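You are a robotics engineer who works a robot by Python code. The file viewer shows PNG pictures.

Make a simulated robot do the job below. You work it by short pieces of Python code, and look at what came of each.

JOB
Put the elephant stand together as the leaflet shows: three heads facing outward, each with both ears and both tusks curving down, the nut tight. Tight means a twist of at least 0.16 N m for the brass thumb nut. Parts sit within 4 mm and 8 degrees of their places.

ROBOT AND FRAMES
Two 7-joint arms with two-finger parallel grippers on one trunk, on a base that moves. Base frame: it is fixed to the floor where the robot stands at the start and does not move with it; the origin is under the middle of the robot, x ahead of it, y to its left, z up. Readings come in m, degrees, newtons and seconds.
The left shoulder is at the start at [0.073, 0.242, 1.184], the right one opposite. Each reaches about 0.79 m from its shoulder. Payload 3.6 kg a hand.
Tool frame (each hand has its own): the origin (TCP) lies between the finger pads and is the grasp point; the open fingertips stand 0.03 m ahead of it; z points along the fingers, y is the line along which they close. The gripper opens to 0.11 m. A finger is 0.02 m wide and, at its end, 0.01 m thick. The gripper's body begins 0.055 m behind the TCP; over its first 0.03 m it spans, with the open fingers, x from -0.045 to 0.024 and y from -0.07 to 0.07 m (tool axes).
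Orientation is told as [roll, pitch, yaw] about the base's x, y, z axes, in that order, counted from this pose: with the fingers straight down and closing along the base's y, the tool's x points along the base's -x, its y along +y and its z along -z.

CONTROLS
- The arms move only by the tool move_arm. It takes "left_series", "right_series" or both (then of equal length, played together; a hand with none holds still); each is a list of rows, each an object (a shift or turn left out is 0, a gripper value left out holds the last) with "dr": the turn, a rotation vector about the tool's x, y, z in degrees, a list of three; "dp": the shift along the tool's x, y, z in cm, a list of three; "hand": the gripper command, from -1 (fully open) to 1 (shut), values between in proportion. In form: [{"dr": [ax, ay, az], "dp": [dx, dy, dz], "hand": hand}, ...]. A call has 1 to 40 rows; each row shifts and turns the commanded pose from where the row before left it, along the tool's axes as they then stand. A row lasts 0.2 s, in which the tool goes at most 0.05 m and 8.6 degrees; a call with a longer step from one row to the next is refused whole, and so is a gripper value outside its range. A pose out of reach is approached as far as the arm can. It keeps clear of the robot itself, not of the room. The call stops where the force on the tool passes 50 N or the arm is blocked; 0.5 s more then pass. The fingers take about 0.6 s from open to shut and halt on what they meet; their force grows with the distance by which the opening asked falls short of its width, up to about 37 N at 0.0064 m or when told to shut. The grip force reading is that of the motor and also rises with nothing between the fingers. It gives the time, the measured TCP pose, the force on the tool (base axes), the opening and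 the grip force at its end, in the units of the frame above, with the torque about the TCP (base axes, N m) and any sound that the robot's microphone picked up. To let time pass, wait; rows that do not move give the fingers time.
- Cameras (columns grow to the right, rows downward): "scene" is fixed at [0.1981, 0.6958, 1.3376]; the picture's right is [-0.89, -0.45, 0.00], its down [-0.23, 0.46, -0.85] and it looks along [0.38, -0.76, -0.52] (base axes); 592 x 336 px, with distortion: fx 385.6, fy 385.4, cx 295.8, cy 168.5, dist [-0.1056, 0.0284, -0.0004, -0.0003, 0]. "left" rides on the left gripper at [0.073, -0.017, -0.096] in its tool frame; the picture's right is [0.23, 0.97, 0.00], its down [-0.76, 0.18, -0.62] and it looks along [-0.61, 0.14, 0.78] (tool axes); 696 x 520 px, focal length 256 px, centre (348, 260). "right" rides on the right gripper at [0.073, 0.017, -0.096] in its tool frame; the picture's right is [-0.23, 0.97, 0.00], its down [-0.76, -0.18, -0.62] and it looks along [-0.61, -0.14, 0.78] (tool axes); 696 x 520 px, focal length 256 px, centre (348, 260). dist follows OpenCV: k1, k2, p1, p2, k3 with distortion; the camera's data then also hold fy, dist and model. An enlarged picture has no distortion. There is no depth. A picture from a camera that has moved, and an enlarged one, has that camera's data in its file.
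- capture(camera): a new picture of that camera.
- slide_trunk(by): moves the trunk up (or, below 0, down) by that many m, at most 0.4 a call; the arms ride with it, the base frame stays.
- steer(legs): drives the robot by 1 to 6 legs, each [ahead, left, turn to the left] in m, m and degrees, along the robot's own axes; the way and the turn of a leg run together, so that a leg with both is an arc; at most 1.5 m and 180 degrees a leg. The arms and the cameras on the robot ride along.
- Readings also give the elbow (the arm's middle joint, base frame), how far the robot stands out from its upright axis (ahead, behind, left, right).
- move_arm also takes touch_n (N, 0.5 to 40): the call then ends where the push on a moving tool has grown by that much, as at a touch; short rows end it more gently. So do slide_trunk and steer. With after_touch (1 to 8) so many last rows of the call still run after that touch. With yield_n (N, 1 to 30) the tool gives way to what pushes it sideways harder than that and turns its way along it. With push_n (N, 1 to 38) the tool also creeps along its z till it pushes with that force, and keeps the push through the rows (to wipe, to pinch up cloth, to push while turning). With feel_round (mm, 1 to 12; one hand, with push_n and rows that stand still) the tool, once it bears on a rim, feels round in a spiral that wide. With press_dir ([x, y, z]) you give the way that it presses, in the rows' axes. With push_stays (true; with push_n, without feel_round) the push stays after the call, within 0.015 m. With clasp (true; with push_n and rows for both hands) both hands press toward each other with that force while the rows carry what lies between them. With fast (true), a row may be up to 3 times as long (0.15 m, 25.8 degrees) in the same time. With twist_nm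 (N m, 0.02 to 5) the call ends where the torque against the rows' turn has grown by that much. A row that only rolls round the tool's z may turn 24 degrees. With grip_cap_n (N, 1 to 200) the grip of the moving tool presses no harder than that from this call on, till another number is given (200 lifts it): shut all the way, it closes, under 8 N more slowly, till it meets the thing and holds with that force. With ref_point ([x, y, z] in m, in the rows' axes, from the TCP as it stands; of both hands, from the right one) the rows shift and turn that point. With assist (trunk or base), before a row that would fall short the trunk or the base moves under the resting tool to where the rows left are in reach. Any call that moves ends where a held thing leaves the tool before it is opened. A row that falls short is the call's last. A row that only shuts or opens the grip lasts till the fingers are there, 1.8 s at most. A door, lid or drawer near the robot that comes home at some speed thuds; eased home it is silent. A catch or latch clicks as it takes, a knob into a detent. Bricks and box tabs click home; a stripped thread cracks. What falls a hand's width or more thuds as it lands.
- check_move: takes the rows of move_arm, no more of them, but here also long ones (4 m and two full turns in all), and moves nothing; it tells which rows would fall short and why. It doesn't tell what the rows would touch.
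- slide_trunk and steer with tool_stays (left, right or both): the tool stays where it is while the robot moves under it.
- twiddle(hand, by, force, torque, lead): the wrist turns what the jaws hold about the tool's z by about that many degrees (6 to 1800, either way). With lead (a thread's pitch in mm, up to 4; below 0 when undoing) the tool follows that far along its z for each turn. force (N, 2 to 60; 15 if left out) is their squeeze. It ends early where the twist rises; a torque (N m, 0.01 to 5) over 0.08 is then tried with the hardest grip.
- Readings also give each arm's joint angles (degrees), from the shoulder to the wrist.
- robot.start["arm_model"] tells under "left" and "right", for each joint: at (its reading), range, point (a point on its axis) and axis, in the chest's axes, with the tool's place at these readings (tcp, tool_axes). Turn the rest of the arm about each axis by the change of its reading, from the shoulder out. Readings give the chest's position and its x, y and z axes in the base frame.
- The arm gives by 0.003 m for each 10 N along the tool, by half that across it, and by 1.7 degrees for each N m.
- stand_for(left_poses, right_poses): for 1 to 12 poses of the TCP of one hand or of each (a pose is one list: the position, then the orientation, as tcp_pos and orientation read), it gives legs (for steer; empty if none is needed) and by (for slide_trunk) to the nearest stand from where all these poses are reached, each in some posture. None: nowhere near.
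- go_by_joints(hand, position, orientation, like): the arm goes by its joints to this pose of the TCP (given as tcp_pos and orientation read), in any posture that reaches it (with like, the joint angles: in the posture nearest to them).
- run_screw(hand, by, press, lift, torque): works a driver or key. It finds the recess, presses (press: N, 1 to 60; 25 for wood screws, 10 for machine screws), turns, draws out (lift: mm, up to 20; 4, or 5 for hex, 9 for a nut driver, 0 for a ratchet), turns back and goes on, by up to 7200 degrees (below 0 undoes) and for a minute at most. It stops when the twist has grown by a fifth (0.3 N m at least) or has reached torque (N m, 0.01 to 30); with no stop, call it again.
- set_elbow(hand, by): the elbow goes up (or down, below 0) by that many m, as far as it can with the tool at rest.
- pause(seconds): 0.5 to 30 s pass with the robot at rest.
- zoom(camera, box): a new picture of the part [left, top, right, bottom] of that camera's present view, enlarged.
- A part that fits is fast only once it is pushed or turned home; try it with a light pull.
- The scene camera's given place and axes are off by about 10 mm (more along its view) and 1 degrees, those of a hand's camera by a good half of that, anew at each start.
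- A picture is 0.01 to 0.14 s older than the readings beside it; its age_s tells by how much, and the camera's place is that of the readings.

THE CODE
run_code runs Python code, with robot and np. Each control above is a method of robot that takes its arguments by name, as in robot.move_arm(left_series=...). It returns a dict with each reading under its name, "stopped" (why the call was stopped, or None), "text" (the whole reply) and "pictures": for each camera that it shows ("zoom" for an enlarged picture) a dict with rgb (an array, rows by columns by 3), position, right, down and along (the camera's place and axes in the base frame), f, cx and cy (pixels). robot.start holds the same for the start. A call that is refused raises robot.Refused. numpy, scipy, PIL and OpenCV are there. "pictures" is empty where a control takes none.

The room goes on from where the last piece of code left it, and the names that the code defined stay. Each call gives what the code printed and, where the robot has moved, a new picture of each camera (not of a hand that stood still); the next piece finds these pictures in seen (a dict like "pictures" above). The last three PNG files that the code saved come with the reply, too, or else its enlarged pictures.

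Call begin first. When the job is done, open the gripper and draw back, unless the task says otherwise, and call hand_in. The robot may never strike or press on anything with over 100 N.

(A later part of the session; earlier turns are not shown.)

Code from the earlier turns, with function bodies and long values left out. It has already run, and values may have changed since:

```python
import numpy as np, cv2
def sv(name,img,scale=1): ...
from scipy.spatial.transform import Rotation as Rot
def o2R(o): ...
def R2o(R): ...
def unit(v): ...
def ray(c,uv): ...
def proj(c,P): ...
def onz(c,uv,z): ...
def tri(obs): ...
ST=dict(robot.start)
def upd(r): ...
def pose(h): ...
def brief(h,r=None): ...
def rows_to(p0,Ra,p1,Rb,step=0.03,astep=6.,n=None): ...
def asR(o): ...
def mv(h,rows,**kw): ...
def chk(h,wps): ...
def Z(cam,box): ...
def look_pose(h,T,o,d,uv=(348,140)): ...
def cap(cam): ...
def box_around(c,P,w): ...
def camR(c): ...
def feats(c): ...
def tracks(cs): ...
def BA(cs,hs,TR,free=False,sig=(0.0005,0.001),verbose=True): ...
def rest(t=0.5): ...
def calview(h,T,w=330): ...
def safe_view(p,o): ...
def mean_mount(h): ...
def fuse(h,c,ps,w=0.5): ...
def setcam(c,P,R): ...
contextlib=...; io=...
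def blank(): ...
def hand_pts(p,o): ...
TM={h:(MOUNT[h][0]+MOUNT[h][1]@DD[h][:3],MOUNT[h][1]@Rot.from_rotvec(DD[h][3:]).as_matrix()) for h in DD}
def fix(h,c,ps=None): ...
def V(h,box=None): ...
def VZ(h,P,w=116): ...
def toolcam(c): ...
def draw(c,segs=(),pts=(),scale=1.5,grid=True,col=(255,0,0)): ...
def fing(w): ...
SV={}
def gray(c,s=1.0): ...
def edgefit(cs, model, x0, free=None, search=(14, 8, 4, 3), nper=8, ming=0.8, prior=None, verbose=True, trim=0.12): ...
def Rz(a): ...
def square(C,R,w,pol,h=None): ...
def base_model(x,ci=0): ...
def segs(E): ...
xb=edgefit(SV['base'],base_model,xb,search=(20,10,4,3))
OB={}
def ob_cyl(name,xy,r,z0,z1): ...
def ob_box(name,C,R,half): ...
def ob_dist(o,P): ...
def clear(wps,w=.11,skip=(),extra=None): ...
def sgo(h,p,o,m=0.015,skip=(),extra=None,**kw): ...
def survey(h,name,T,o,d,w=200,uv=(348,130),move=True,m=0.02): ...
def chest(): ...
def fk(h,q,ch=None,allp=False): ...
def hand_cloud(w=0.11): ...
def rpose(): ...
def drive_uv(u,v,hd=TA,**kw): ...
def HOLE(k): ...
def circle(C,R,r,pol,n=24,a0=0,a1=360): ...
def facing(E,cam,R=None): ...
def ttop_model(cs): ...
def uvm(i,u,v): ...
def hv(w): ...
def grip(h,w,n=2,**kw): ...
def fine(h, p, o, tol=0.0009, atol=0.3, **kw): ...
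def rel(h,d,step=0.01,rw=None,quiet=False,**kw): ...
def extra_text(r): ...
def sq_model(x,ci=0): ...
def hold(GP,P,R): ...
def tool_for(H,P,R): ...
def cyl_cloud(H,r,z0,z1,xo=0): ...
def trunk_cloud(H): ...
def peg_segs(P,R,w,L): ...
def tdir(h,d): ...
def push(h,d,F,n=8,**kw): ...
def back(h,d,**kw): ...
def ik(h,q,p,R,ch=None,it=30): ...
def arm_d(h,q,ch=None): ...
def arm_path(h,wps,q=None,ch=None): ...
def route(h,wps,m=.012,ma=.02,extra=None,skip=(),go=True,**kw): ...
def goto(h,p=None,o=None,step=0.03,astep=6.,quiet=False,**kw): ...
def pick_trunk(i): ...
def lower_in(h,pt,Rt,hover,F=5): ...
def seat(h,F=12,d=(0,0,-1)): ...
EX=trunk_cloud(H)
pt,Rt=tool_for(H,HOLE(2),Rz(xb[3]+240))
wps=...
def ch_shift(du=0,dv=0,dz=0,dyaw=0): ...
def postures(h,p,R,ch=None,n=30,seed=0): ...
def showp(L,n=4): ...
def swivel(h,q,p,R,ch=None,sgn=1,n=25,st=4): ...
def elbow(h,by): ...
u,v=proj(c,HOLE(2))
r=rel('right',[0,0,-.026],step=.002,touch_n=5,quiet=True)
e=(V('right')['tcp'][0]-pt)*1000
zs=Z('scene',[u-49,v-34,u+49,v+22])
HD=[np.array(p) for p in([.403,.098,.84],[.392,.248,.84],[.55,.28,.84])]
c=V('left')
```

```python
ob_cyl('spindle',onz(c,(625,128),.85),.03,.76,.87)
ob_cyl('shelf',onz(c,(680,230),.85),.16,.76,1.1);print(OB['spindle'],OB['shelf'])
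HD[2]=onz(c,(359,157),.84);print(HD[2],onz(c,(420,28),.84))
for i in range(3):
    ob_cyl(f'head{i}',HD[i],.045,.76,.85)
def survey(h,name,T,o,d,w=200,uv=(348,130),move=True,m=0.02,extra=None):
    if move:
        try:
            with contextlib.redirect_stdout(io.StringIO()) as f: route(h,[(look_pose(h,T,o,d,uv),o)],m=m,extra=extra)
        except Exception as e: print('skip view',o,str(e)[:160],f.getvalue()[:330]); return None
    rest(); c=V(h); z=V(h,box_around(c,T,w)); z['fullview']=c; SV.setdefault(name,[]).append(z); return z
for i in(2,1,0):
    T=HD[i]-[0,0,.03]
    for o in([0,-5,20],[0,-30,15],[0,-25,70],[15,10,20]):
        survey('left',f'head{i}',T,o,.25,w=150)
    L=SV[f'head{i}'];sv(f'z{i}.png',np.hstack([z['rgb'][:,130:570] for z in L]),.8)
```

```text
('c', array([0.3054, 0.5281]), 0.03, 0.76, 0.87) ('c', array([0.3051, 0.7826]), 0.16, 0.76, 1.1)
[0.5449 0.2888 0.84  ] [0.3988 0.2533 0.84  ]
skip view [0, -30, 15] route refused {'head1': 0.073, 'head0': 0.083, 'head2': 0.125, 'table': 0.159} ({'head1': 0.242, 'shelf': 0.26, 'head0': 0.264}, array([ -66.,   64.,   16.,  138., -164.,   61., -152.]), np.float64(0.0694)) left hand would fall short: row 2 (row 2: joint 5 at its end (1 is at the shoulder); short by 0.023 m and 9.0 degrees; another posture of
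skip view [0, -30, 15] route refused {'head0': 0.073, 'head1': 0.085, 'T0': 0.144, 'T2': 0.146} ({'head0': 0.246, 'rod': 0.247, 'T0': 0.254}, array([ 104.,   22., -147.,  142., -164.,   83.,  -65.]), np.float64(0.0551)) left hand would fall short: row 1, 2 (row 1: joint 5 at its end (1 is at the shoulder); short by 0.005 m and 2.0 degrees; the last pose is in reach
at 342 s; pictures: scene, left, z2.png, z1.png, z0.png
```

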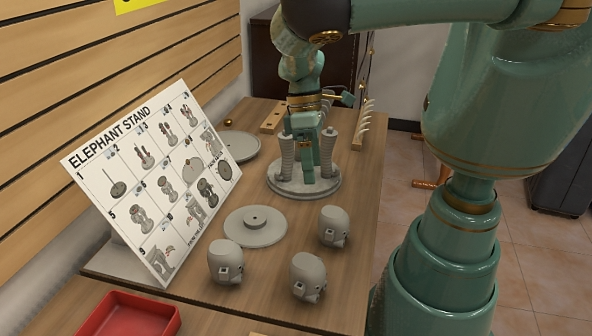

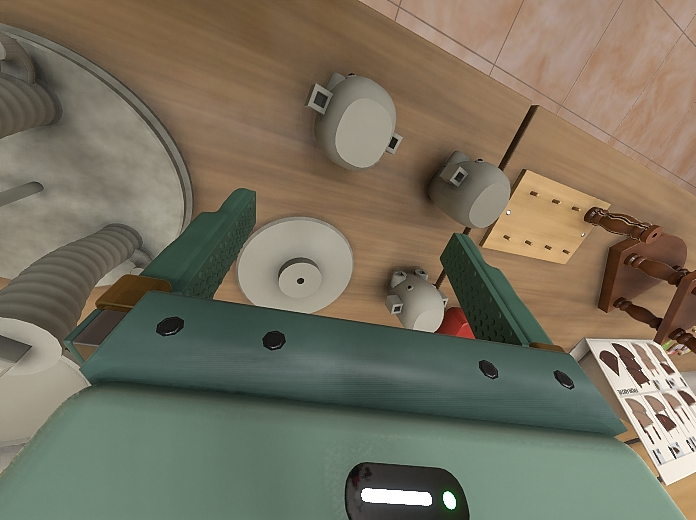

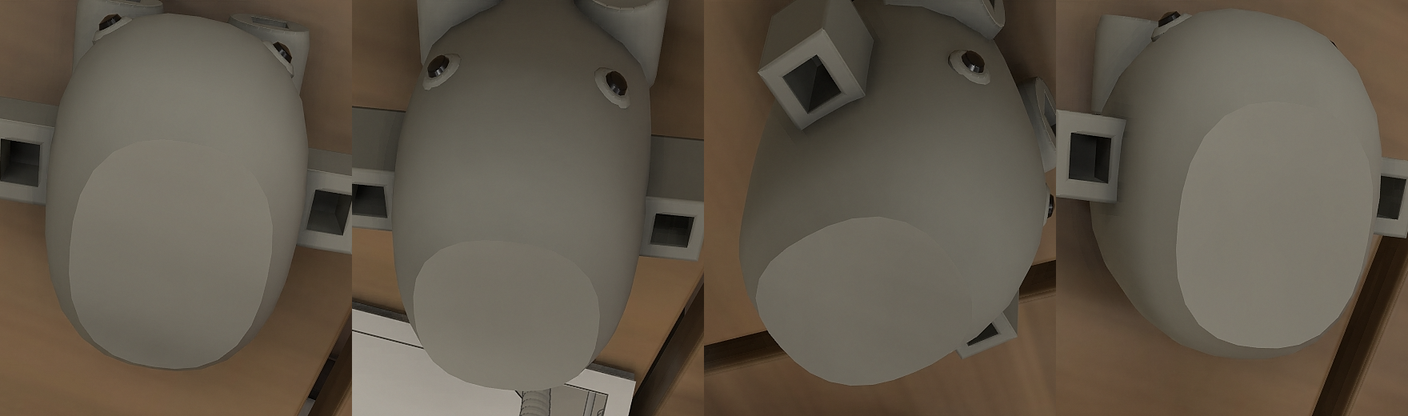

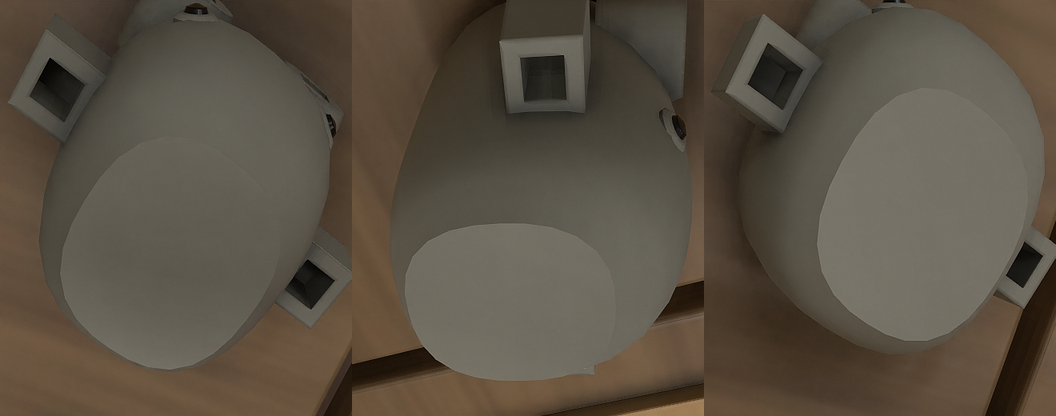

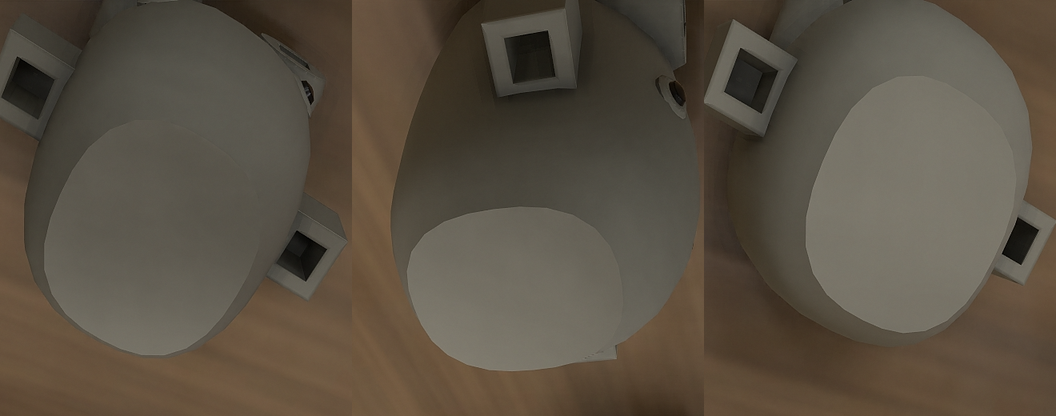

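```python
def tl(k,X,Y): return (X/.8-440*k+130,Y/.8)
init={2:[(0,(20,163),(330,212)),(3,(1090,157),(1392,196))],1:[(0,(57,90),(311,286)),(2,(772,77),(1025,265))],0:[(0,(30,88),(302,256)),(2,(750,80),(1020,240))]}
def visible_socket(cam,C,R,s,a):
    # rough test that the head's body does not hide socket s
    q=R.T@(cam-C)-[0,s*a,0]
    return (-s*q[1])/q[2]<0.16
def head_model(cs,x0):
    vis=[[s for s in(1,-1) if visible_socket(c['position'],x0[:3],Rz(x0[3]),s,x0[4])] for c in cs]
    def m(x,ci):
        R=Rz(x[3]);E=[]
        for s in vis[ci]: E+=square(x[:3]+R@[0,s*x[4],0],R,x[5],1,x[6])
        return E
    return m
XH={}
for i in(2,1,0):
    L=SV[f'head{i}']
    A=tri([(L[k],tl(k,*a)) for k,a,b in init[i]])[0];B=tri([(L[k],tl(k,*b)) for k,a,b in init[i]])[0]
    d=A-B;x0=np.r_[(A+B)/2,np.degrees(np.arctan2(d[1],d[0]))-90,np.linalg.norm(d)/2,.011,.011]
    m=head_model(L,x0);x=edgefit(L,m,x0,search=(10,6,4,3));XH[i]=x;print(i,x0[:5],x)
    for k,c in enumerate(L):
        if len(m(x,k))==8: print('    ',edgefit([c],lambda y,ci:m(y,k),x,free=[0,1,3],verbose=False))
L=SV['head2'];m=head_model(L,XH[2]);sv('z0.png',np.hstack([draw(c,segs(m(XH[2],k)),scale=1,grid=False)[:,100:600] for k,c in enumerate(L)]),.8)
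print('top',tri([(L[0],tl(0,171,256)),(L[1],tl(1,505,315)),(L[3],tl(3,1276,225))]))
```

```text
edgefit n 113 med 0.5 p90 2.07
2 [   0.5386    0.2847    0.8215 -154.643     0.0349] [   0.5388    0.285     0.8209 -155.2265    0.0351    0.0086    0.0086]
edgefit n 96 med 0.72 p90 1.26
1 [   0.3843    0.2479    0.821  -181.9028    0.0352] [   0.3933    0.4691    0.8212 -182.3343    0.2564    0.0085    0.0084]
edgefit n 88 med 0.52 p90 1.97
0 [   0.3947    0.0926    0.8207 -176.2222    0.0348] [   0.397     0.0491    0.8224 -176.4158   -0.0085    0.0083    0.0085]
top (array([0.545 , 0.2878, 0.8438]), array([0.0002, 0.0001, 0.0002]))
at 342 s; pictures: z0.png
```

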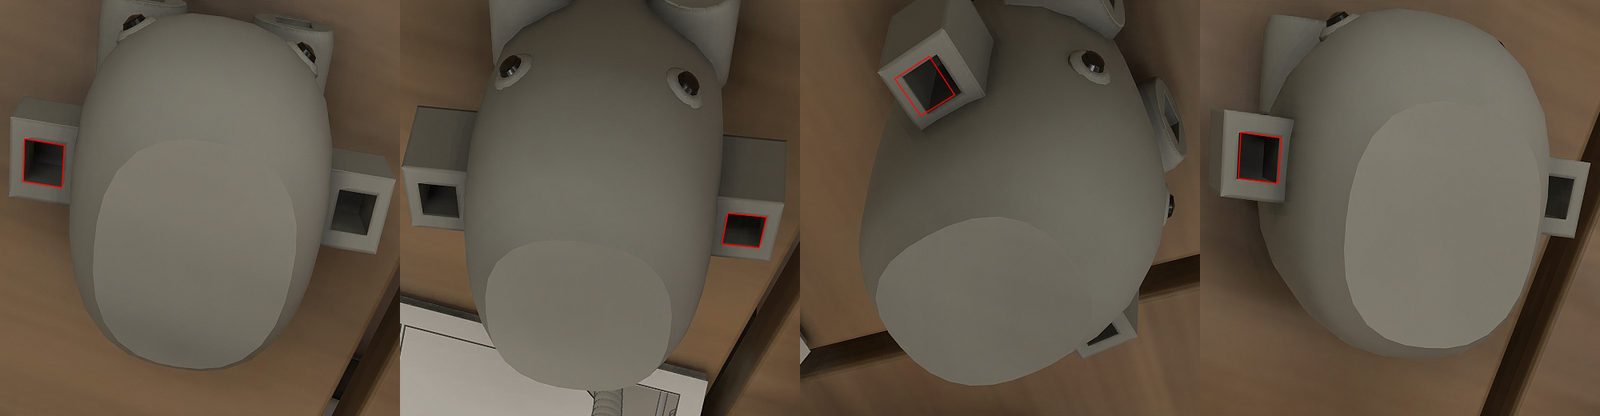

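```python
def visible_socket(cam,C,R,s,a):
    q=R.T@(cam-C)-[0,s*a,0]
    return (-s*q[1])/q[2]<0.40
for i in(2,1,0):
    L=SV[f'head{i}']
    A=tri([(L[k],tl(k,*a)) for k,a,b in init[i]])[0];B=tri([(L[k],tl(k,*b)) for k,a,b in init[i]])[0]
    d=A-B;x0=np.r_[(A+B)/2,np.degrees(np.arctan2(d[1],d[0]))-90,np.linalg.norm(d)/2,.0086,.0086]
    m=head_model(L,x0);x=edgefit(L,m,x0,search=(10,6,4,3));XH[i]=x;print(i,x)
    for k,c in enumerate(L):
        if len(m(x,k))==8: print('    ',edgefit([c],lambda y,ci:m(y,k),x,free=[0,1,3,4],verbose=False))
L=SV['head2'];x=XH[2];R=Rz(x[3])
for n,ob in [('top c',[(L[0],tl(0,171,256)),(L[1],tl(1,505,315)),(L[3],tl(3,1276,225))]),('eye',[(L[0],tl(0,283,52)),(L[1],tl(1,617,84))]),('eyeL',[(L[1],tl(1,438,67)),(L[2],tl(2,971,62)),(L[0],tl(0,106,23))])]:
    print(n,R.T@(tri(ob)[0]-x[:3]))
for uv in[(70,250),(272,235),(170,140),(175,369)]: print(R.T@(onz(L[0],tl(0,*uv),.8438)-x[:3]))
print('widest',[R.T@(onz(L[0],tl(0,*uv),.82)-x[:3]) for uv in[(46,220),(308,150),(175,14)]])
```

```text
edgefit n 177 med 0.74 p90 1.75
2 [   0.5387    0.2849    0.821  -155.0869    0.0349    0.0086    0.0086]
     [   0.5387    0.2847    0.821  -155.1019    0.0349    0.0086    0.0086]
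     [   0.5387    0.2851    0.821  -155.197     0.0349    0.0086    0.0086]
edgefit n 128 med 0.49 p90 1.04
1 [   0.3843    0.2478    0.8212 -182.377     0.035     0.0085    0.0085]
     [   0.3844    0.2479    0.8212 -182.2628    0.0349    0.0085    0.0085]
edgefit n 120 med 0.3 p90 1.67
0 [   0.3943    0.092     0.8224 -176.4561    0.0345    0.0084    0.0085]
     [   0.3944    0.0921    0.8224 -176.4078    0.0345    0.0084    0.0085]
top c [-0.0069  0.      0.0228]
eye [ 0.0272 -0.0186 -0.0083]
eyeL [ 0.0274  0.0185 -0.0084]
[-0.0088  0.021   0.0228]
[ 0.0003 -0.0201  0.0228]
[0.0146 0.0033 0.0228]
[-0.0312 -0.0048  0.0228]
widest [array([-0.0112,  0.0285, -0.001 ]), array([ 0.0115, -0.0271, -0.001 ]), array([ 0.0315,  0.0053, -0.001 ])]
at 342 s; pictures: none, as the robot has not moved
```

```python
for i in XH: XH[i][2]=.8212; ob_cyl(f'head{i}',XH[i],.044,.76,.845)
ob_cyl('disc',[.572,.134],.076,.76,.775);ob_cyl('boss',[.572,.134],.026,.76,.793)
def head_grasp(i,pitch=-12):
    x=XH[i];return x[:3]+[0,0,-.002],o2R([0,pitch,x[3]+180])
for i in(2,1,0):
    G,R=head_grasp(i);print(i);route('left',[(G+[0,0,.14],R),(G,R)],go=False,skip=[f'head{i}'])
i=2;G,R=head_grasp(i)
route('left',[([.47,.16,1.0],R),(G-R[:,2]*.1,R)])
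fine('left',G-R[:,2]*.07,R)
c=V('left');z=V('left',box_around(c,XH[i][:3],220));m=head_model([z],XH[i]);x=edgefit([z],m,XH[i],free=[0,1,3]);print(x,XH[i])
sv('z0.png',draw(z,segs(m(x,0)),scale=1,grid=False))
```

```text
2
{'disc': 0.02, 'table': 0.028, 'head1': 0.039, 'boss': 0.06} ({'head2': 0.115, 'head1': 0.132, 'rod': 0.155}, array([  73.,   45., -117.,   74., -121.,   45., -134.]), np.float64(0.0)) every row is in reach
1
{'table': 0.028, 'head0': 0.041, 'head2': 0.083, 'T2': 0.087} ({'head1': 0.115, 'head0': 0.156, 'rod': 0.162}, array([  77.,   62., -134.,  106., -152.,   38., -126.]), np.float64(0.0001)) every row is in reach
0
{'table': 0.028, 'head1': 0.042, 'T2': 0.087, 'disc': 0.091} ({'head0': 0.137, 'rod': 0.154, 'head1': 0.165}, array([  88.,   31., -147.,  116., -164.,   56.,  -84.]), np.float64(0.0763)) left hand would fall short: row 4 (row 4: joint 3, 5 at its end (1 is at the shoulder); short by 0.047 m and 0.0 degrees; another posture of the arm reaches the last pose; with assist the robot looks for a place from which the rows are in reach)
left at [0.5197 0.2763 0.9177] [0.0, -11.6, 25.1] q [88.3, 55.8, -121.3, 95.8, -126.0, 57.5, -131.2] arm head2 0.214 hand {'head2': 0.044, 'head0': 0.075, 'T2': 0.087, 'head1': 0.088}
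fine err mm [ 1.2651 -0.7039  0.5708] deg [ 0.2   0.23 -0.2 ]
edgefit n 64 med 0.5 p90 1.26
[   0.5388    0.2835    0.8212 -154.9752    0.0349    0.0086    0.0086] [   0.5387    0.2849    0.8212 -155.0869    0.0349    0.0086    0.0086]
at 348 s; pictures: scene, left, z0.png
```

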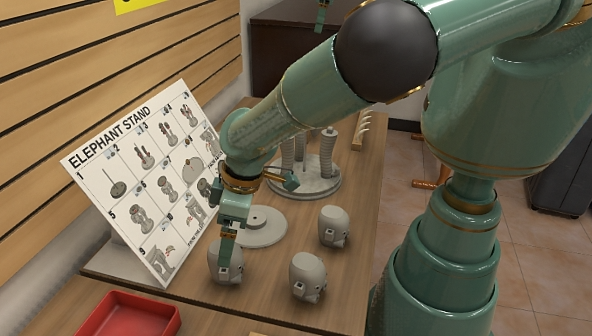

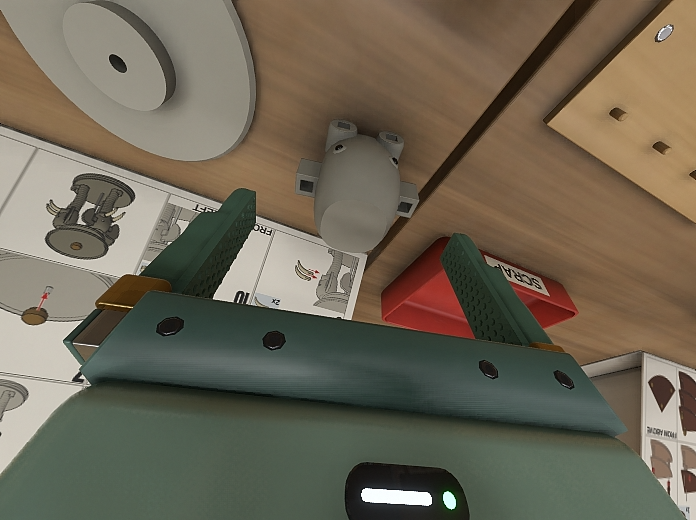

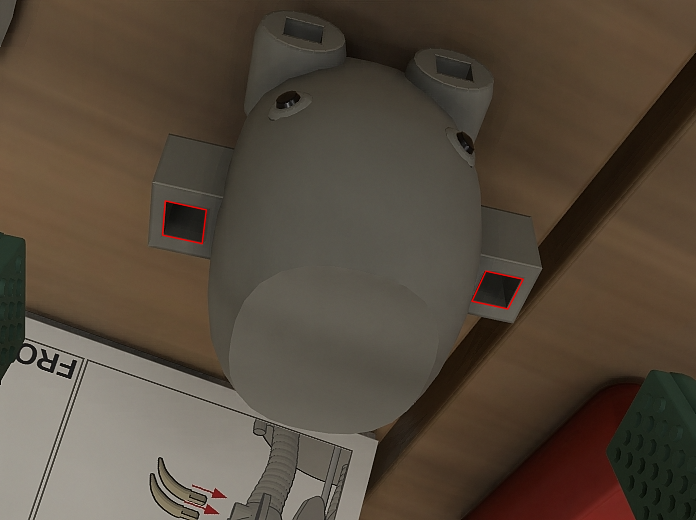

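```python
def head_in_tool(h,Hguess,box=(250,190,450,340)):
    z=V(h,list(box));c=toolcam(z)
    def m(x,ci):
        R=Hguess[1]@Rot.from_rotvec(np.radians(x[3:6])).as_matrix();E=[]
        for s in(1,-1): E+=square(x[:3]+R@[0,s*.0349,0],R,.0086,1)
        return E
    x=edgefit([c],m,np.r_[Hguess[0],0,0,0],free=[0,1,2,5],search=(16,8,4,3))
    print('head in tool shift mm',(x[:3]-Hguess[0])*1000,'yaw',x[5].round(2))
    return (x[:3],Hguess[1]@Rz(x[5])),draw(c,segs(m(x,0)),scale=1,grid=False)
def pick_head(i):
    G,R=head_grasp(i);G=G-[0,0,.003]
    r=goto('left',G,R,step=.01,touch_n=5)
    if r['stopped']: raise Exception('touched')
    rest();pre=V('left')['tcp']
    grip('left',0,grip_cap_n=25);rest();g1=V('left')['tcp']
    GP=((pre[0]+g1[0])/2,g1[1]);H0=hold(GP,XH[i][:3],Rz(XH[i][3]))
    rel('left',[0,0,.02],step=.005);rel('left',[0,0,.10],step=.02,quiet=True);rest(1);brief('left')
    del OB[f'head{i}']
    H,im=head_in_tool('left',H0);sv('z0.png',im);return H0,H
H0,H=pick_head(2)
```

```text
left p [0.539  0.2864 0.8163] o [0.2, -11.5, 24.7] F [0.2, -0.3, -0.1] T [0.02, -0.04, 0.02] w 0.1102 g 0.1 stop: None
left p [0.5388 0.2868 0.816 ] o [0.3, -11.5, 24.7] F [-0.3, 0.1, 1.6] T [0.04, 0.0, 0.0] w 0.0848 g 22.1 stop: None
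left p [0.5392 0.2871 0.8361] o [0.3, -11.5, 24.7] F [-0.1, -0.5, -3.4] T [0.02, 0.0, 0.01] w 0.0848 g 22.2 stop: None
left p [0.5386 0.2848 0.9342] o [0.3, -11.4, 24.7] F [0.0, -0.1, -2.9] T [-0.04, -0.02, 0.01] w 0.0848 g 22.5 stop: None
edgefit n 59 med 0.79 p90 1.96
head in tool shift mm [0.9052 1.4944 0.3666] yaw -0.18
at 357 s; pictures: scene, left, z0.png
```

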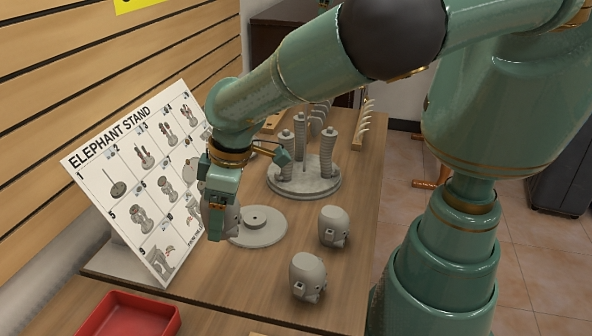

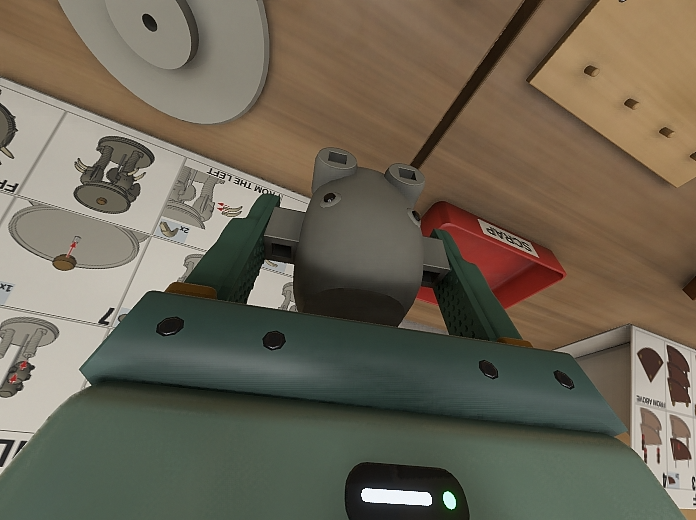

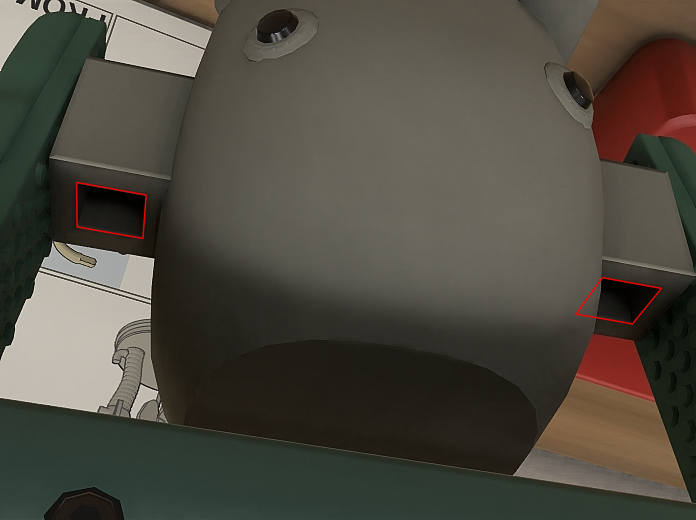

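```python
def head_cloud(H): return np.vstack([cyl_cloud(H,.036,-.06,.023),cyl_cloud(H,.025,-.06,-.03,.02)])
EX=head_cloud(H)
grip('left',0,grip_cap_n=200)
route('left',[([.54,.22,1.1],[0,-12,25]),([.57,.09,1.2],[-70,0,15])],extra=EX)
p,R=pose('left');U=p+R@(H[0]+H[1]@[0,0,-.058]);print(U)
for o in([75,0,10],[60,0,10],[90,0,10],[80,-20,10]):
    pr=look_pose('right',U,o,.30,(348,130));print(pr);route('right',[(pr,o)],go=False)
```

```text
left p [0.5389 0.2848 0.9343] o [0.3, -11.4, 24.6] F [-0.1, -0.5, -3.6] T [-0.01, -0.02, -0.02] w 0.0847 g 36.4 stop: None
left at [0.5715 0.0913 1.2   ] [-69.9, 0.1, 15.1] q [64.0, 56.3, -56.4, 98.6, -65.0, 68.7, -172.3] arm shelf 0.233 hand {'head1': 0.077, 'leaflet': 0.112, 'disc': 0.112, 'table': 0.119}
[0.573  0.0408 1.182 ]
[ 0.6195 -0.1458  1.2299]
{'rod': 0.13, 'T1': 0.219, 'ears': 0.23, 'T2': 0.256} ({'cab': 0.245, 'rod': 0.276, 'T1': 0.335}, array([ 87.,  51., -86., 102., 164., -46.,  31.]), np.float64(0.0)) every row is in reach
[ 0.6163 -0.1271  1.2779]
{'rod': 0.165, 'ears': 0.23, 'T1': 0.235, 'cab': 0.269} ({'cab': 0.315, 'rod': 0.325, 'wall': 0.339}, array([109.,  45., -98., 100., 158., -51.,  52.]), np.float64(0.0)) every row is in reach
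[ 0.6206 -0.1515  1.1786]
{'rod': 0.089, 'T1': 0.18, 'T2': 0.213, 'T0': 0.215} ({'cab': 0.191, 'rod': 0.228, 'T1': 0.253}, array([ 55.,  46., -58.,  97., 164., -53.,  20.]), np.float64(0.0)) every row is in reach
[ 0.6089 -0.1511  1.2158]
{'rod': 0.12, 'T1': 0.21, 'ears': 0.23, 'T2': 0.244} ({'cab': 0.223, 'rod': 0.257, 'T1': 0.308}, array([ 79.,  54., -81., 107., 164., -38.,   3.]), np.float64(0.0)) every row is in reach
at 362 s; pictures: scene, left
```

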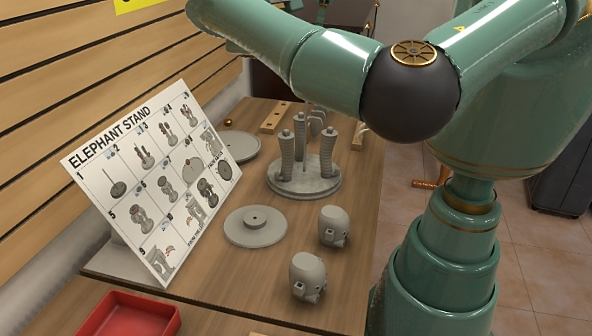

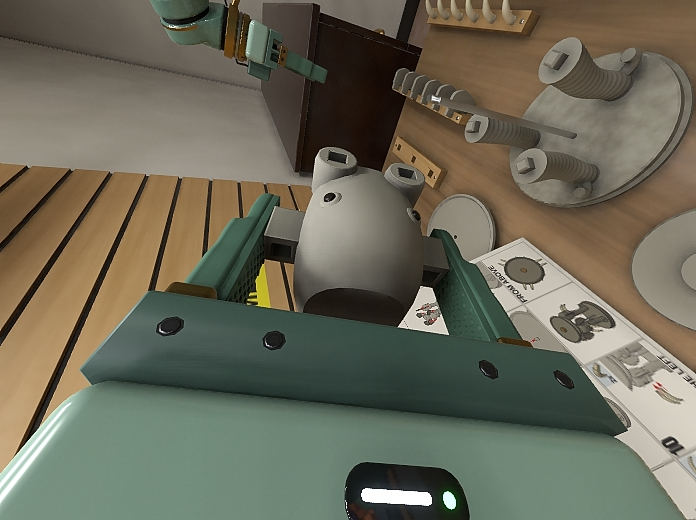

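```python
SV['under']=[]
def partcam(c,h,H):
    # camera expressed in the frame of a part held by hand h
    p,R=V(h)['tcp'];P=p+R@H[0];Rp=R@H[1]
    return setcam(c,Rp.T@(c['position']-P),Rp.T@camR(c))
UC=[]
for o,d in(([75,0,10],.28),([95,0,10],.28),([80,0,-15],.28)):
    z=survey('right','under',U,o,d,w=130)
    if z is not None: UC.append(partcam(z,'left',H))
zt=V('left',[305,125,435,222]);TC=setcam(zt,H[1].T@(TM['left'][0]-H[0]),H[1].T@TM['left'][1])
sv('z0.png',np.hstack([draw(c,[[[0,0,-.058],[.03,0,-.058]],[[0,-.03,-.058],[0,.03,-.058]]],scale=1) for c in UC]),.85)
sv('z1.png',draw(TC))
```

```text
at 370 s; pictures: scene, right, z0.png, z1.png
```

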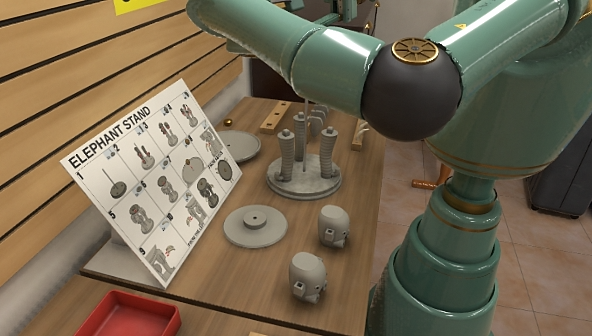

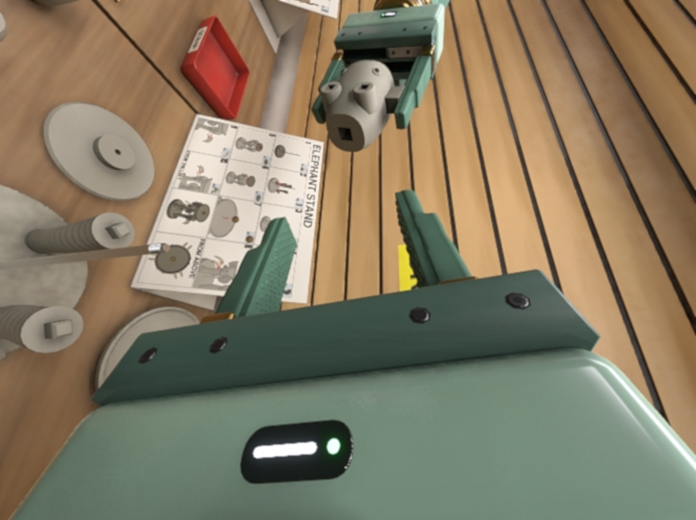

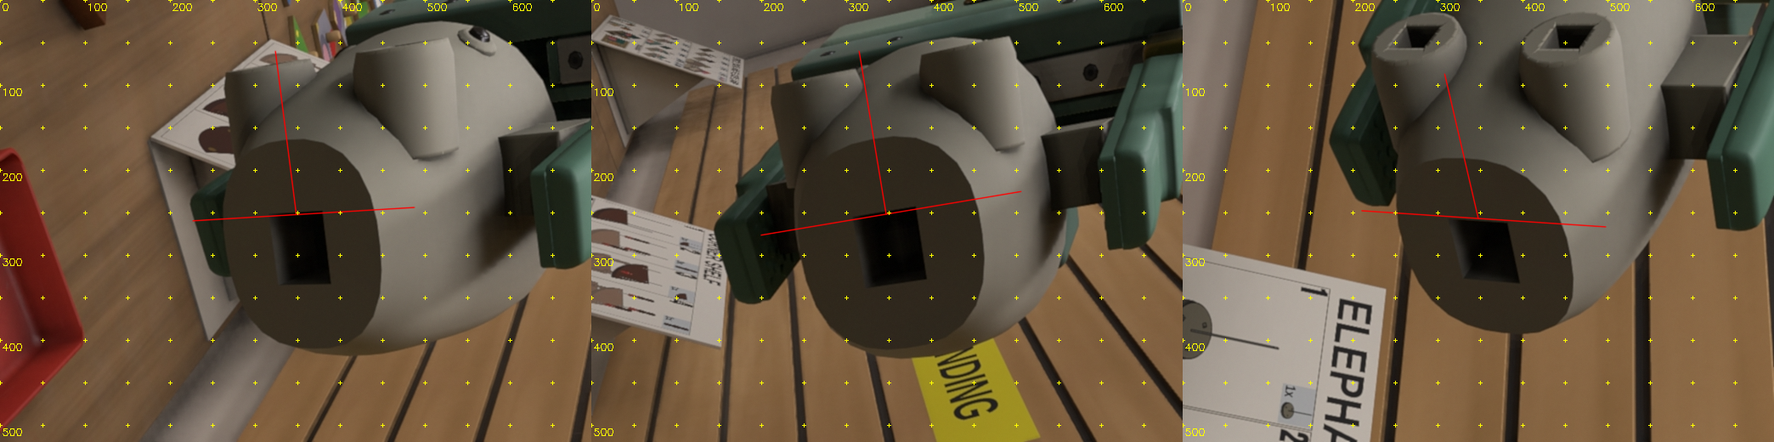

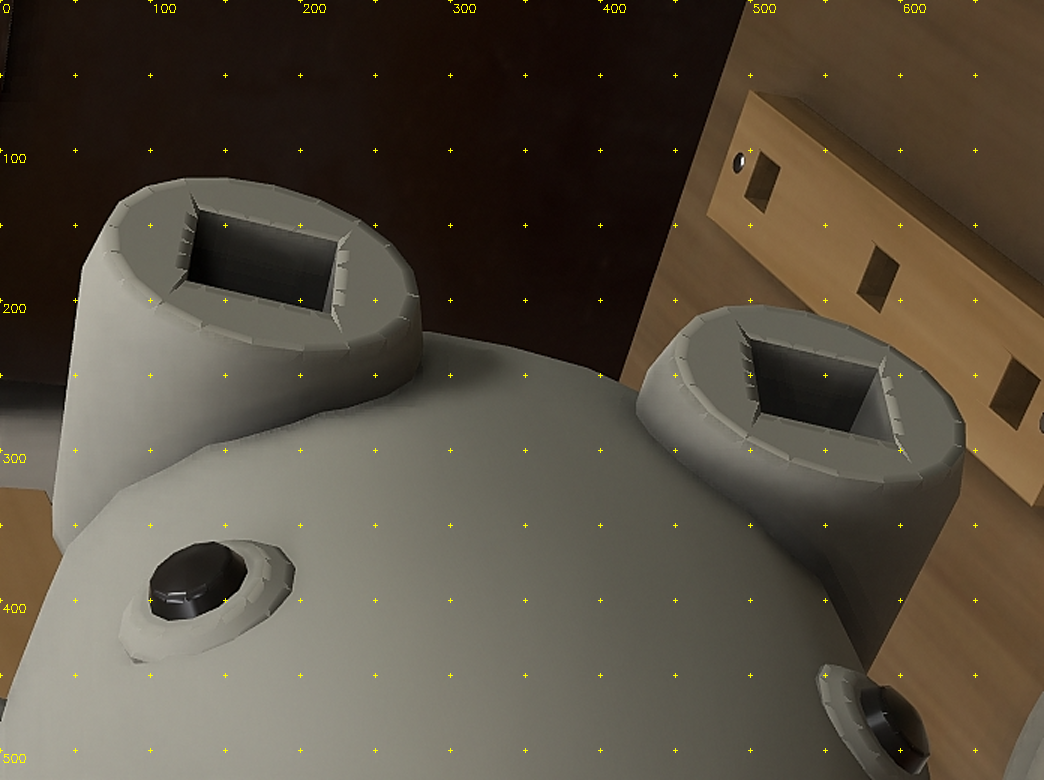

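```python
xu=edgefit(UC,sq_model,[-.007,0,-.058,0,.0146],search=(12,8,4,3),ming=.3);print(xu)
for c in UC: print(edgefit([c],sq_model,xu,free=[0,1,3,4],ming=.3,verbose=False))
def s85(k,X,Y): return (X/.85-696*k,Y/.85)
print('tusk socket',tri([(TC,(261/1.5,260/1.5)),(UC[2],s85(2,1413,38))]),tri([(TC,(820/1.5,390/1.5)),(UC[2],s85(2,1566,38))]))
def onplane(c,uv,P,n):
    o_,d=ray(c,uv);return o_+d*((np.array(P)-o_)@n)/(d@n)
Pa=tri([(TC,(261/1.5,260/1.5)),(UC[2],s85(2,1413,38))])[0]
for uv in[(198,208),(338,241),(325,311),(187,279),(752,338),(880,368),(895,441),(760,412)]: print(onplane(TC,np.array(uv)/1.5,Pa,np.array([1,0,0.])))
```

```text
edgefit n 96 med 0.73 p90 2.03
[-0.0066  0.0011 -0.0596 -0.0958  0.0142]
[-0.0066  0.0014 -0.0596  0.0697  0.0142]
[-0.0065  0.0004 -0.0596 -0.4735  0.0142]
[-0.0066  0.0012 -0.0596 -0.0432  0.0139]
tusk socket (array([ 0.0293,  0.0062, -0.0548]), array([0.0139, 0.0139])) (array([ 0.0271, -0.0016, -0.0237]), array([0.014, 0.014]))
[ 0.0293  0.0218 -0.0415]
[ 0.0293  0.0134 -0.0415]
[ 0.0293  0.0137 -0.0332]
[ 0.0293  0.0217 -0.0332]
[ 0.0293 -0.0126 -0.0415]
[ 0.0293 -0.0209 -0.0416]
[ 0.0293 -0.0208 -0.0333]
[ 0.0293 -0.0123 -0.0331]
at 370 s; pictures: none, as the robot has not moved
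```

```python
print('tusk socket',tri([(TC,(261/1.5,260/1.5)),(UC[2],s85(2,1566,38))]),tri([(TC,(820/1.5,390/1.5)),(UC[2],s85(2,1413,38))]))
HU=np.array([-.0066,0.0003,-.0596])
route('right',[([.62,-.25,1.2],[30,0,10])])
route('left',[([.54,.2,1.15],[0,-12,40])],extra=EX)
SV['tops']=[]
for o,d in(([10,-15,20],.33),([0,-20,90],.33)):
    z=survey('right','tops',np.r_[xb[:2],.917],o,d,w=200,uv=(348,110),m=.035)
TOP={}
for k in range(3):
    cs=SV['tops'];x=edgefit(cs,ttop_model(cs),[*HOLE(k)[:2],.9165,xb[3]+120*k,.0209,.0138],free=[0,1,2,3],nper=3,ming=.4,search=(10,6,4));TOP[k]=x;print(x,(x[:3]-HOLE(k))*1000)
sv('z0.png',np.hstack([draw(c,sum([segs(ttop_model(cs)(TOP[k],j)) for k in range(3)],[]),scale=1,grid=False) for j,c in enumerate(cs)]))
route('right',[([.66,-.42,1.12],[0,-10,30])])
```

```text
tusk socket (array([ 0.0275,  0.0179, -0.0403]), array([0.0003, 0.0003])) (array([ 0.0275, -0.0173, -0.0401]), array([0.0003, 0.0003]))
right at [ 0.6199 -0.2465  1.1993] [30.2, -0.1, 10.1] q [122.7, 51.2, -117.6, 105.7, 146.6, -69.0, 62.5] arm rod 0.343 hand {'rod': 0.103, 'T1': 0.223, 'T0': 0.226, 'T2': 0.238}
left at [0.5417 0.1977 1.1509] [-0.1, -11.8, 40.2] q [99.0, 54.3, -91.2, 109.9, -133.2, 110.2, -132.3] arm shelf 0.289 hand {'rod': 0.176, 'T2': 0.227, 'leaflet': 0.233, 'head1': 0.262}
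edgefit n 105 med 0.52 p90 1.69
[   0.4991   -0.1125    0.9148 -173.5748    0.0209    0.0138] [  0.7881   0.4299 128.9486]
edgefit n 142 med 0.81 p90 1.37
[  0.6001  -0.1569   0.915  -53.7044   0.0209   0.0138] [  0.7161   0.4171 129.1338]
edgefit n 136 med 0.75 p90 1.76
[ 0.5885 -0.0464  0.9134 66.4863  0.0209  0.0138] [  1.1468   1.1666 127.5706]
right at [ 0.661  -0.4177  1.1206] [-0.2, -10.0, 29.9] q [121.6, 65.7, -124.0, 108.3, 118.0, -82.6, 45.6] arm cab 0.302 hand {'rod': 0.068, 'T1': 0.175, 'T0': 0.18, 'T2': 0.197}
at 383 s; pictures: scene, right, left, z0.png
```

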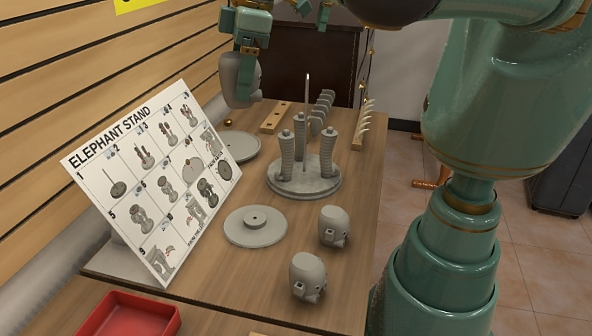

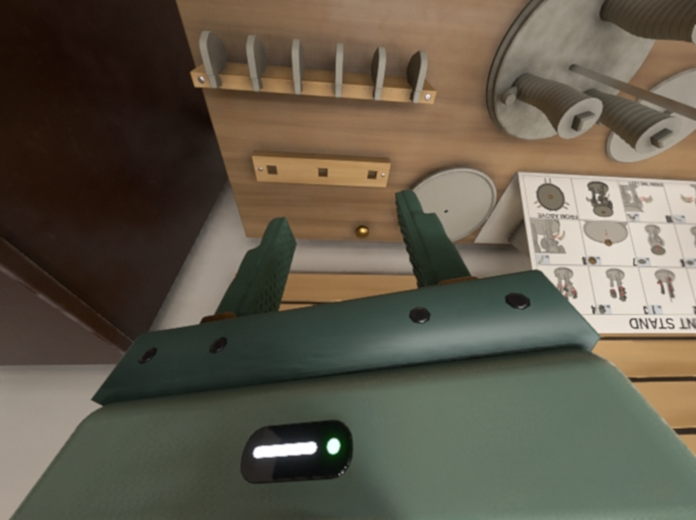

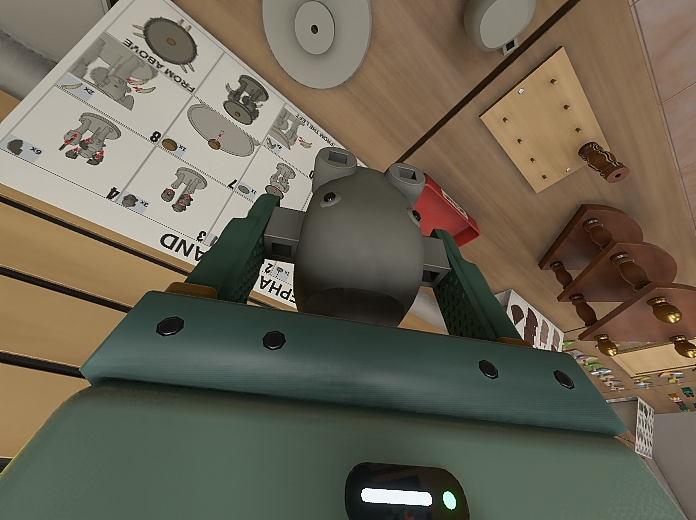

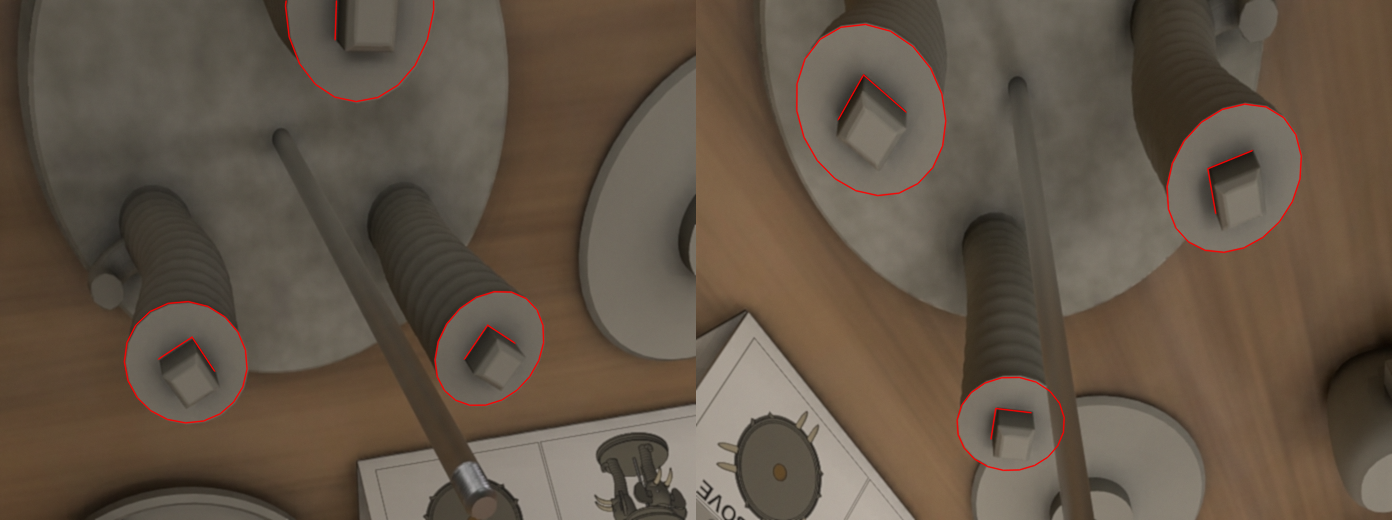

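```python
def TOPP(k): return HOLE(k)+[.0003,.0003,.130]
def head_target(H,k):
    Rp=Rz(xb[3]+120*k);return tool_for(H,TOPP(k)-Rp@HU,Rp)
H2,im=head_in_tool('left',H)
pt,Rt=head_target(H,1);print(pt,R2o(Rt))
wps=[([.56,.02,1.19],[0,-12,90]),(pt+[.01,-.015,.2],Rt),(pt+[0,0,.035],Rt)]
route('left',wps+[(pt,Rt)],extra=EX,go=False)
```

```text
edgefit n 59 med 0.52 p90 2.06
head in tool shift mm [ 0.1328 -0.0172  0.0991] yaw -0.17
[ 0.603  -0.1615  0.9711] [  0.3467 -11.49   126.2477]
{'T1': -0.016, 'rod': 0.03, 'T0': 0.056, 'T2': 0.057} ({'rod': 0.061, 'T1': 0.182, 'T0': 0.192}, array([  72.,  -19.,  -84.,   42., -153.,  117.,  -44.]), np.float64(0.0001)) every row is in reach
at 383 s; pictures: scene, 954_zoom.png
```

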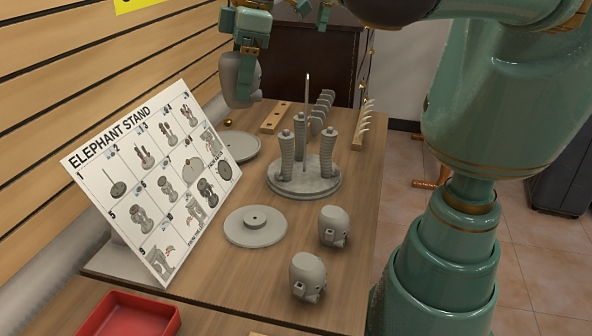

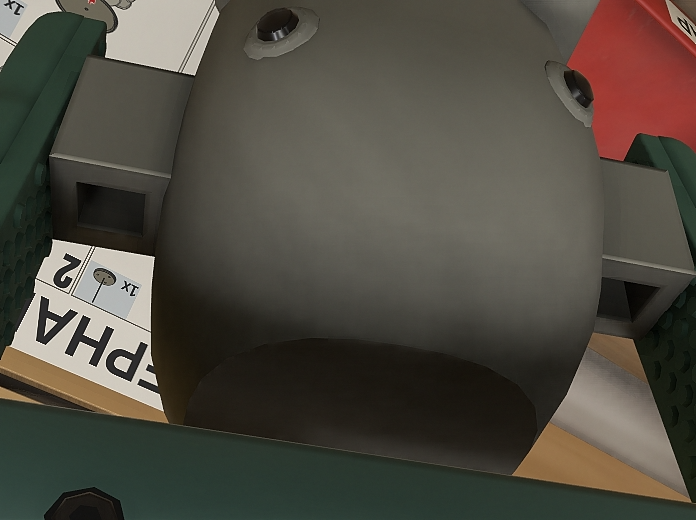

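```python
route('right',[([.66,-.49,1.12],[0,-10,20])])
route('left',wps,extra=EX)
e=lower_in('left',pt,Rt,.02)
c=cap('scene');u,v=proj(c,TOPP(1));zs=Z('scene',[u-49,v-34,u+49,v+22]);sv('z1.png',zs['rgb'],1.5)
```

```text
right at [ 0.6596 -0.4919  1.1216] [0.2, -10.1, 20.3] q [123.6, 75.8, -124.2, 106.1, 117.7, -87.6, 46.0] arm cab 0.278 hand {'cab': 0.185, 'ears': 0.229, 'T1': 0.257, 'tusks': 0.266}
left at [ 0.6041 -0.1581  1.0073] [0.7, -11.4, 126.2] q [79.5, -16.3, -90.6, 48.0, -140.8, 116.6, -39.9] arm rod 0.095 hand {'T1': 0.019, 'rod': 0.03, 'T0': 0.059, 'T2': 0.06}
fine err mm [ 1.1032 -0.3841 -0.0434] deg [-0.18 -0.09  0.02]
left p [ 0.6017 -0.1609  0.9701] o [0.6, -11.6, 126.3] F [0.1, -0.4, -0.9] T [0.06, -0.02, -0.03] w 0.0847 g 36.4 stop: None
stopped offset from seat mm [-0.9  0.1 -1.1]
at 397 s; pictures: scene, right, left, z1.png
```

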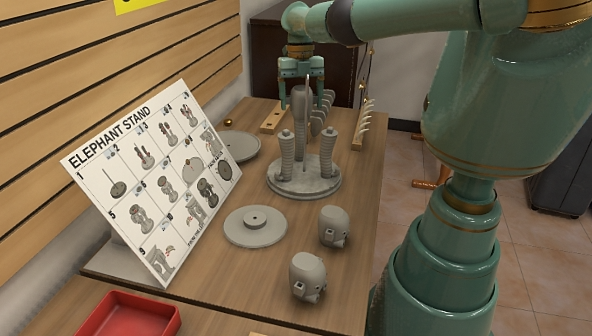

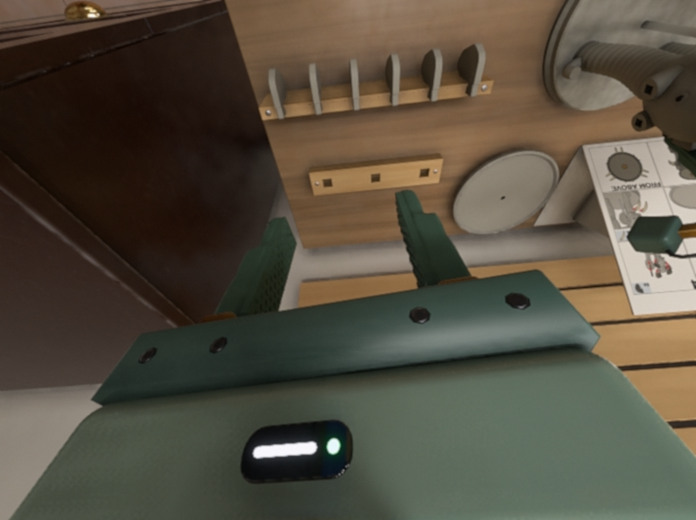

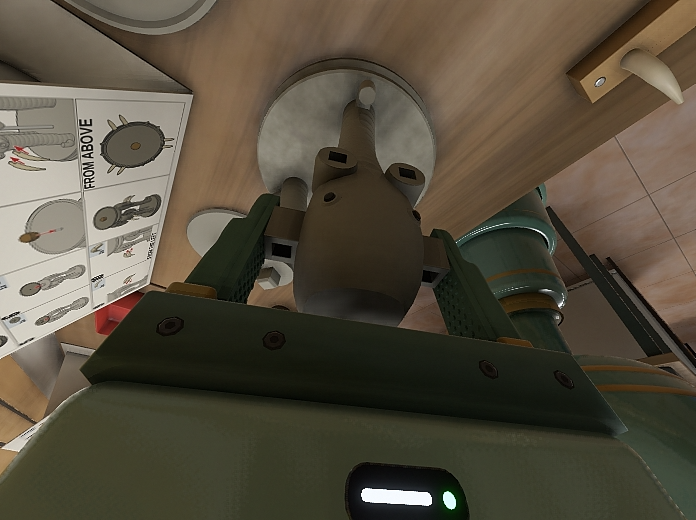

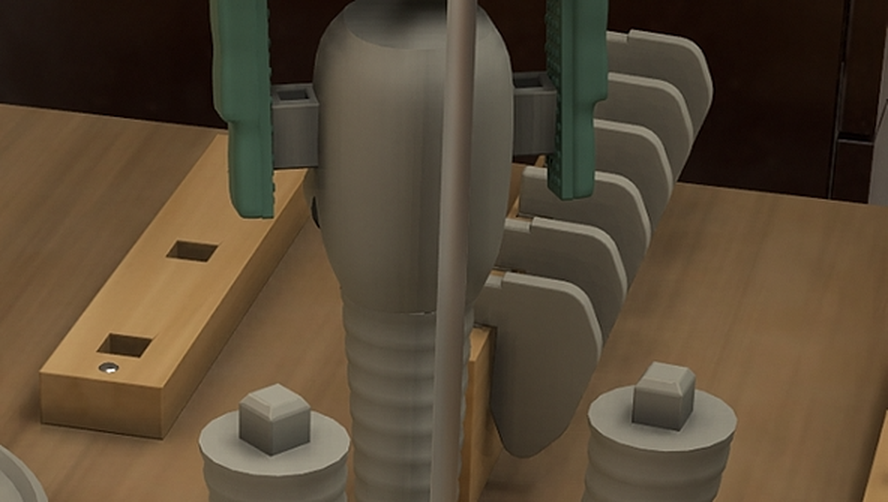

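```python
seat('left')
grip('left',.11);back('left',.075,quiet=True);rest()
def HEADP(k): Rp=Rz(xb[3]+120*k);return TOPP(k)-Rp@HU
def add_head(k):
    Rp=Rz(xb[3]+120*k);P=HEADP(k)
    ob_box(f'H{k}',P+[0,0,-.018],Rp,[.033,.029,.042]);ob_box(f'S{k}',P+[0,0,-.01],Rp,[.008,.043,.01])
def measure_head(h,k,x0=None,w=220):
    x0=np.r_[HEADP(k),xb[3]+120*k,.0349,.0086,.0086] if x0 is None else x0
    z=VZ(h,x0[:3],w);m=head_model([z],x0);x=edgefit([z],m,x0,free=[0,1,2,3]);print('head',k,x[:4],'vs nominal mm',((x[:3]-HEADP(k))*1000).round(1));return x,draw(z,segs(m(x,0)),scale=1,grid=False)
add_head(1);x,im=measure_head('left',1);sv('z1.png',im)
G,R=head_grasp(1)
route('left',[(pt+[.02,-.02,.17],Rt),([.54,.05,1.15],[0,-12,70]),([.43,.22,1.0],[0,-12,20]),(G-R[:,2]*.1,R)],m=.01)
fine('left',G-R[:,2]*.07,R)
route('left',[(G,R)],go=False,skip=['head1'])
```

```text
push moved [ 0.3 -0.2  0. ] []
left p [ 0.602  -0.1611  0.9701] o [0.1, -11.7, 126.3] F [0.2, 1.7, 9.7] T [0.27, -0.07, 0.0] w 0.0847 g 36.9 stop: None
left p [ 0.6018 -0.1608  0.9702] o [0.3, -11.4, 126.4] F [0.5, -0.2, 3.1] T [0.13, -0.1, 0.01] w 0.0847 g 36.9 stop: None
left p [ 0.6017 -0.1611  0.9705] o [0.3, -11.5, 126.4] F [0.2, 0.2, 0.5] T [-0.01, 0.0, 0.0] w 0.1098 g 0.2 stop: None
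edgefit n 64 med 0.08 p90 0.26
head 1 [  0.602   -0.1624   0.974  -53.6298] vs nominal mm [-1.3  0.2 -1.5]
Traceback (most recent call last):
  File "code65", line 13, in <module>
    route('left',[(pt+[.02,-.02,.17],Rt),([.54,.05,1.15],[0,-12,70]),([.43,.22,1.0],[0,-12,20]),(G-R[:,2]*.1,R)],m=.01)
    ~~~~~^^^^^^^^^^^^^^^^^^^^^^^^^^^^^^^^^^^^^^^^^^^^^^^^^^^^^^^^^^^^^^^^^^^^^^^^^^^^^^^^^^^^^^^^^^^^^^^^^^^^^^^^^^^^^^
  File "code40", line 37, in route
    r=goto(h,p,o,quiet=True,**{'step':.04,'astep':8,**kw})
  File "code41", line 11, in goto
    if not r['stopped'] and (e>0.007 or a>2.5): raise Exception(f'ended short by {e:.3f} m {a:.1f} deg: {extra_text(r)}')
                                                ^^^^^^^^^^^^^^^^^^^^^^^^^^^^^^^^^^^^^^^^^^^^^^^^^^^^^^^^^^^^^^^^^^^^^^^^^
Exception: ended short by 0.010 m 0.1 deg: ['left hand out of reach, approached as far as the arm can: row 3 (row 3: joint 2 at its end (1 is at the shoulder); short by 0.012 m and 0.0 degrees)', "left joints allow a turn about the tool's z of: [120.0, -220.0]"]
at 404 s; pictures: scene, left, z1.png
```

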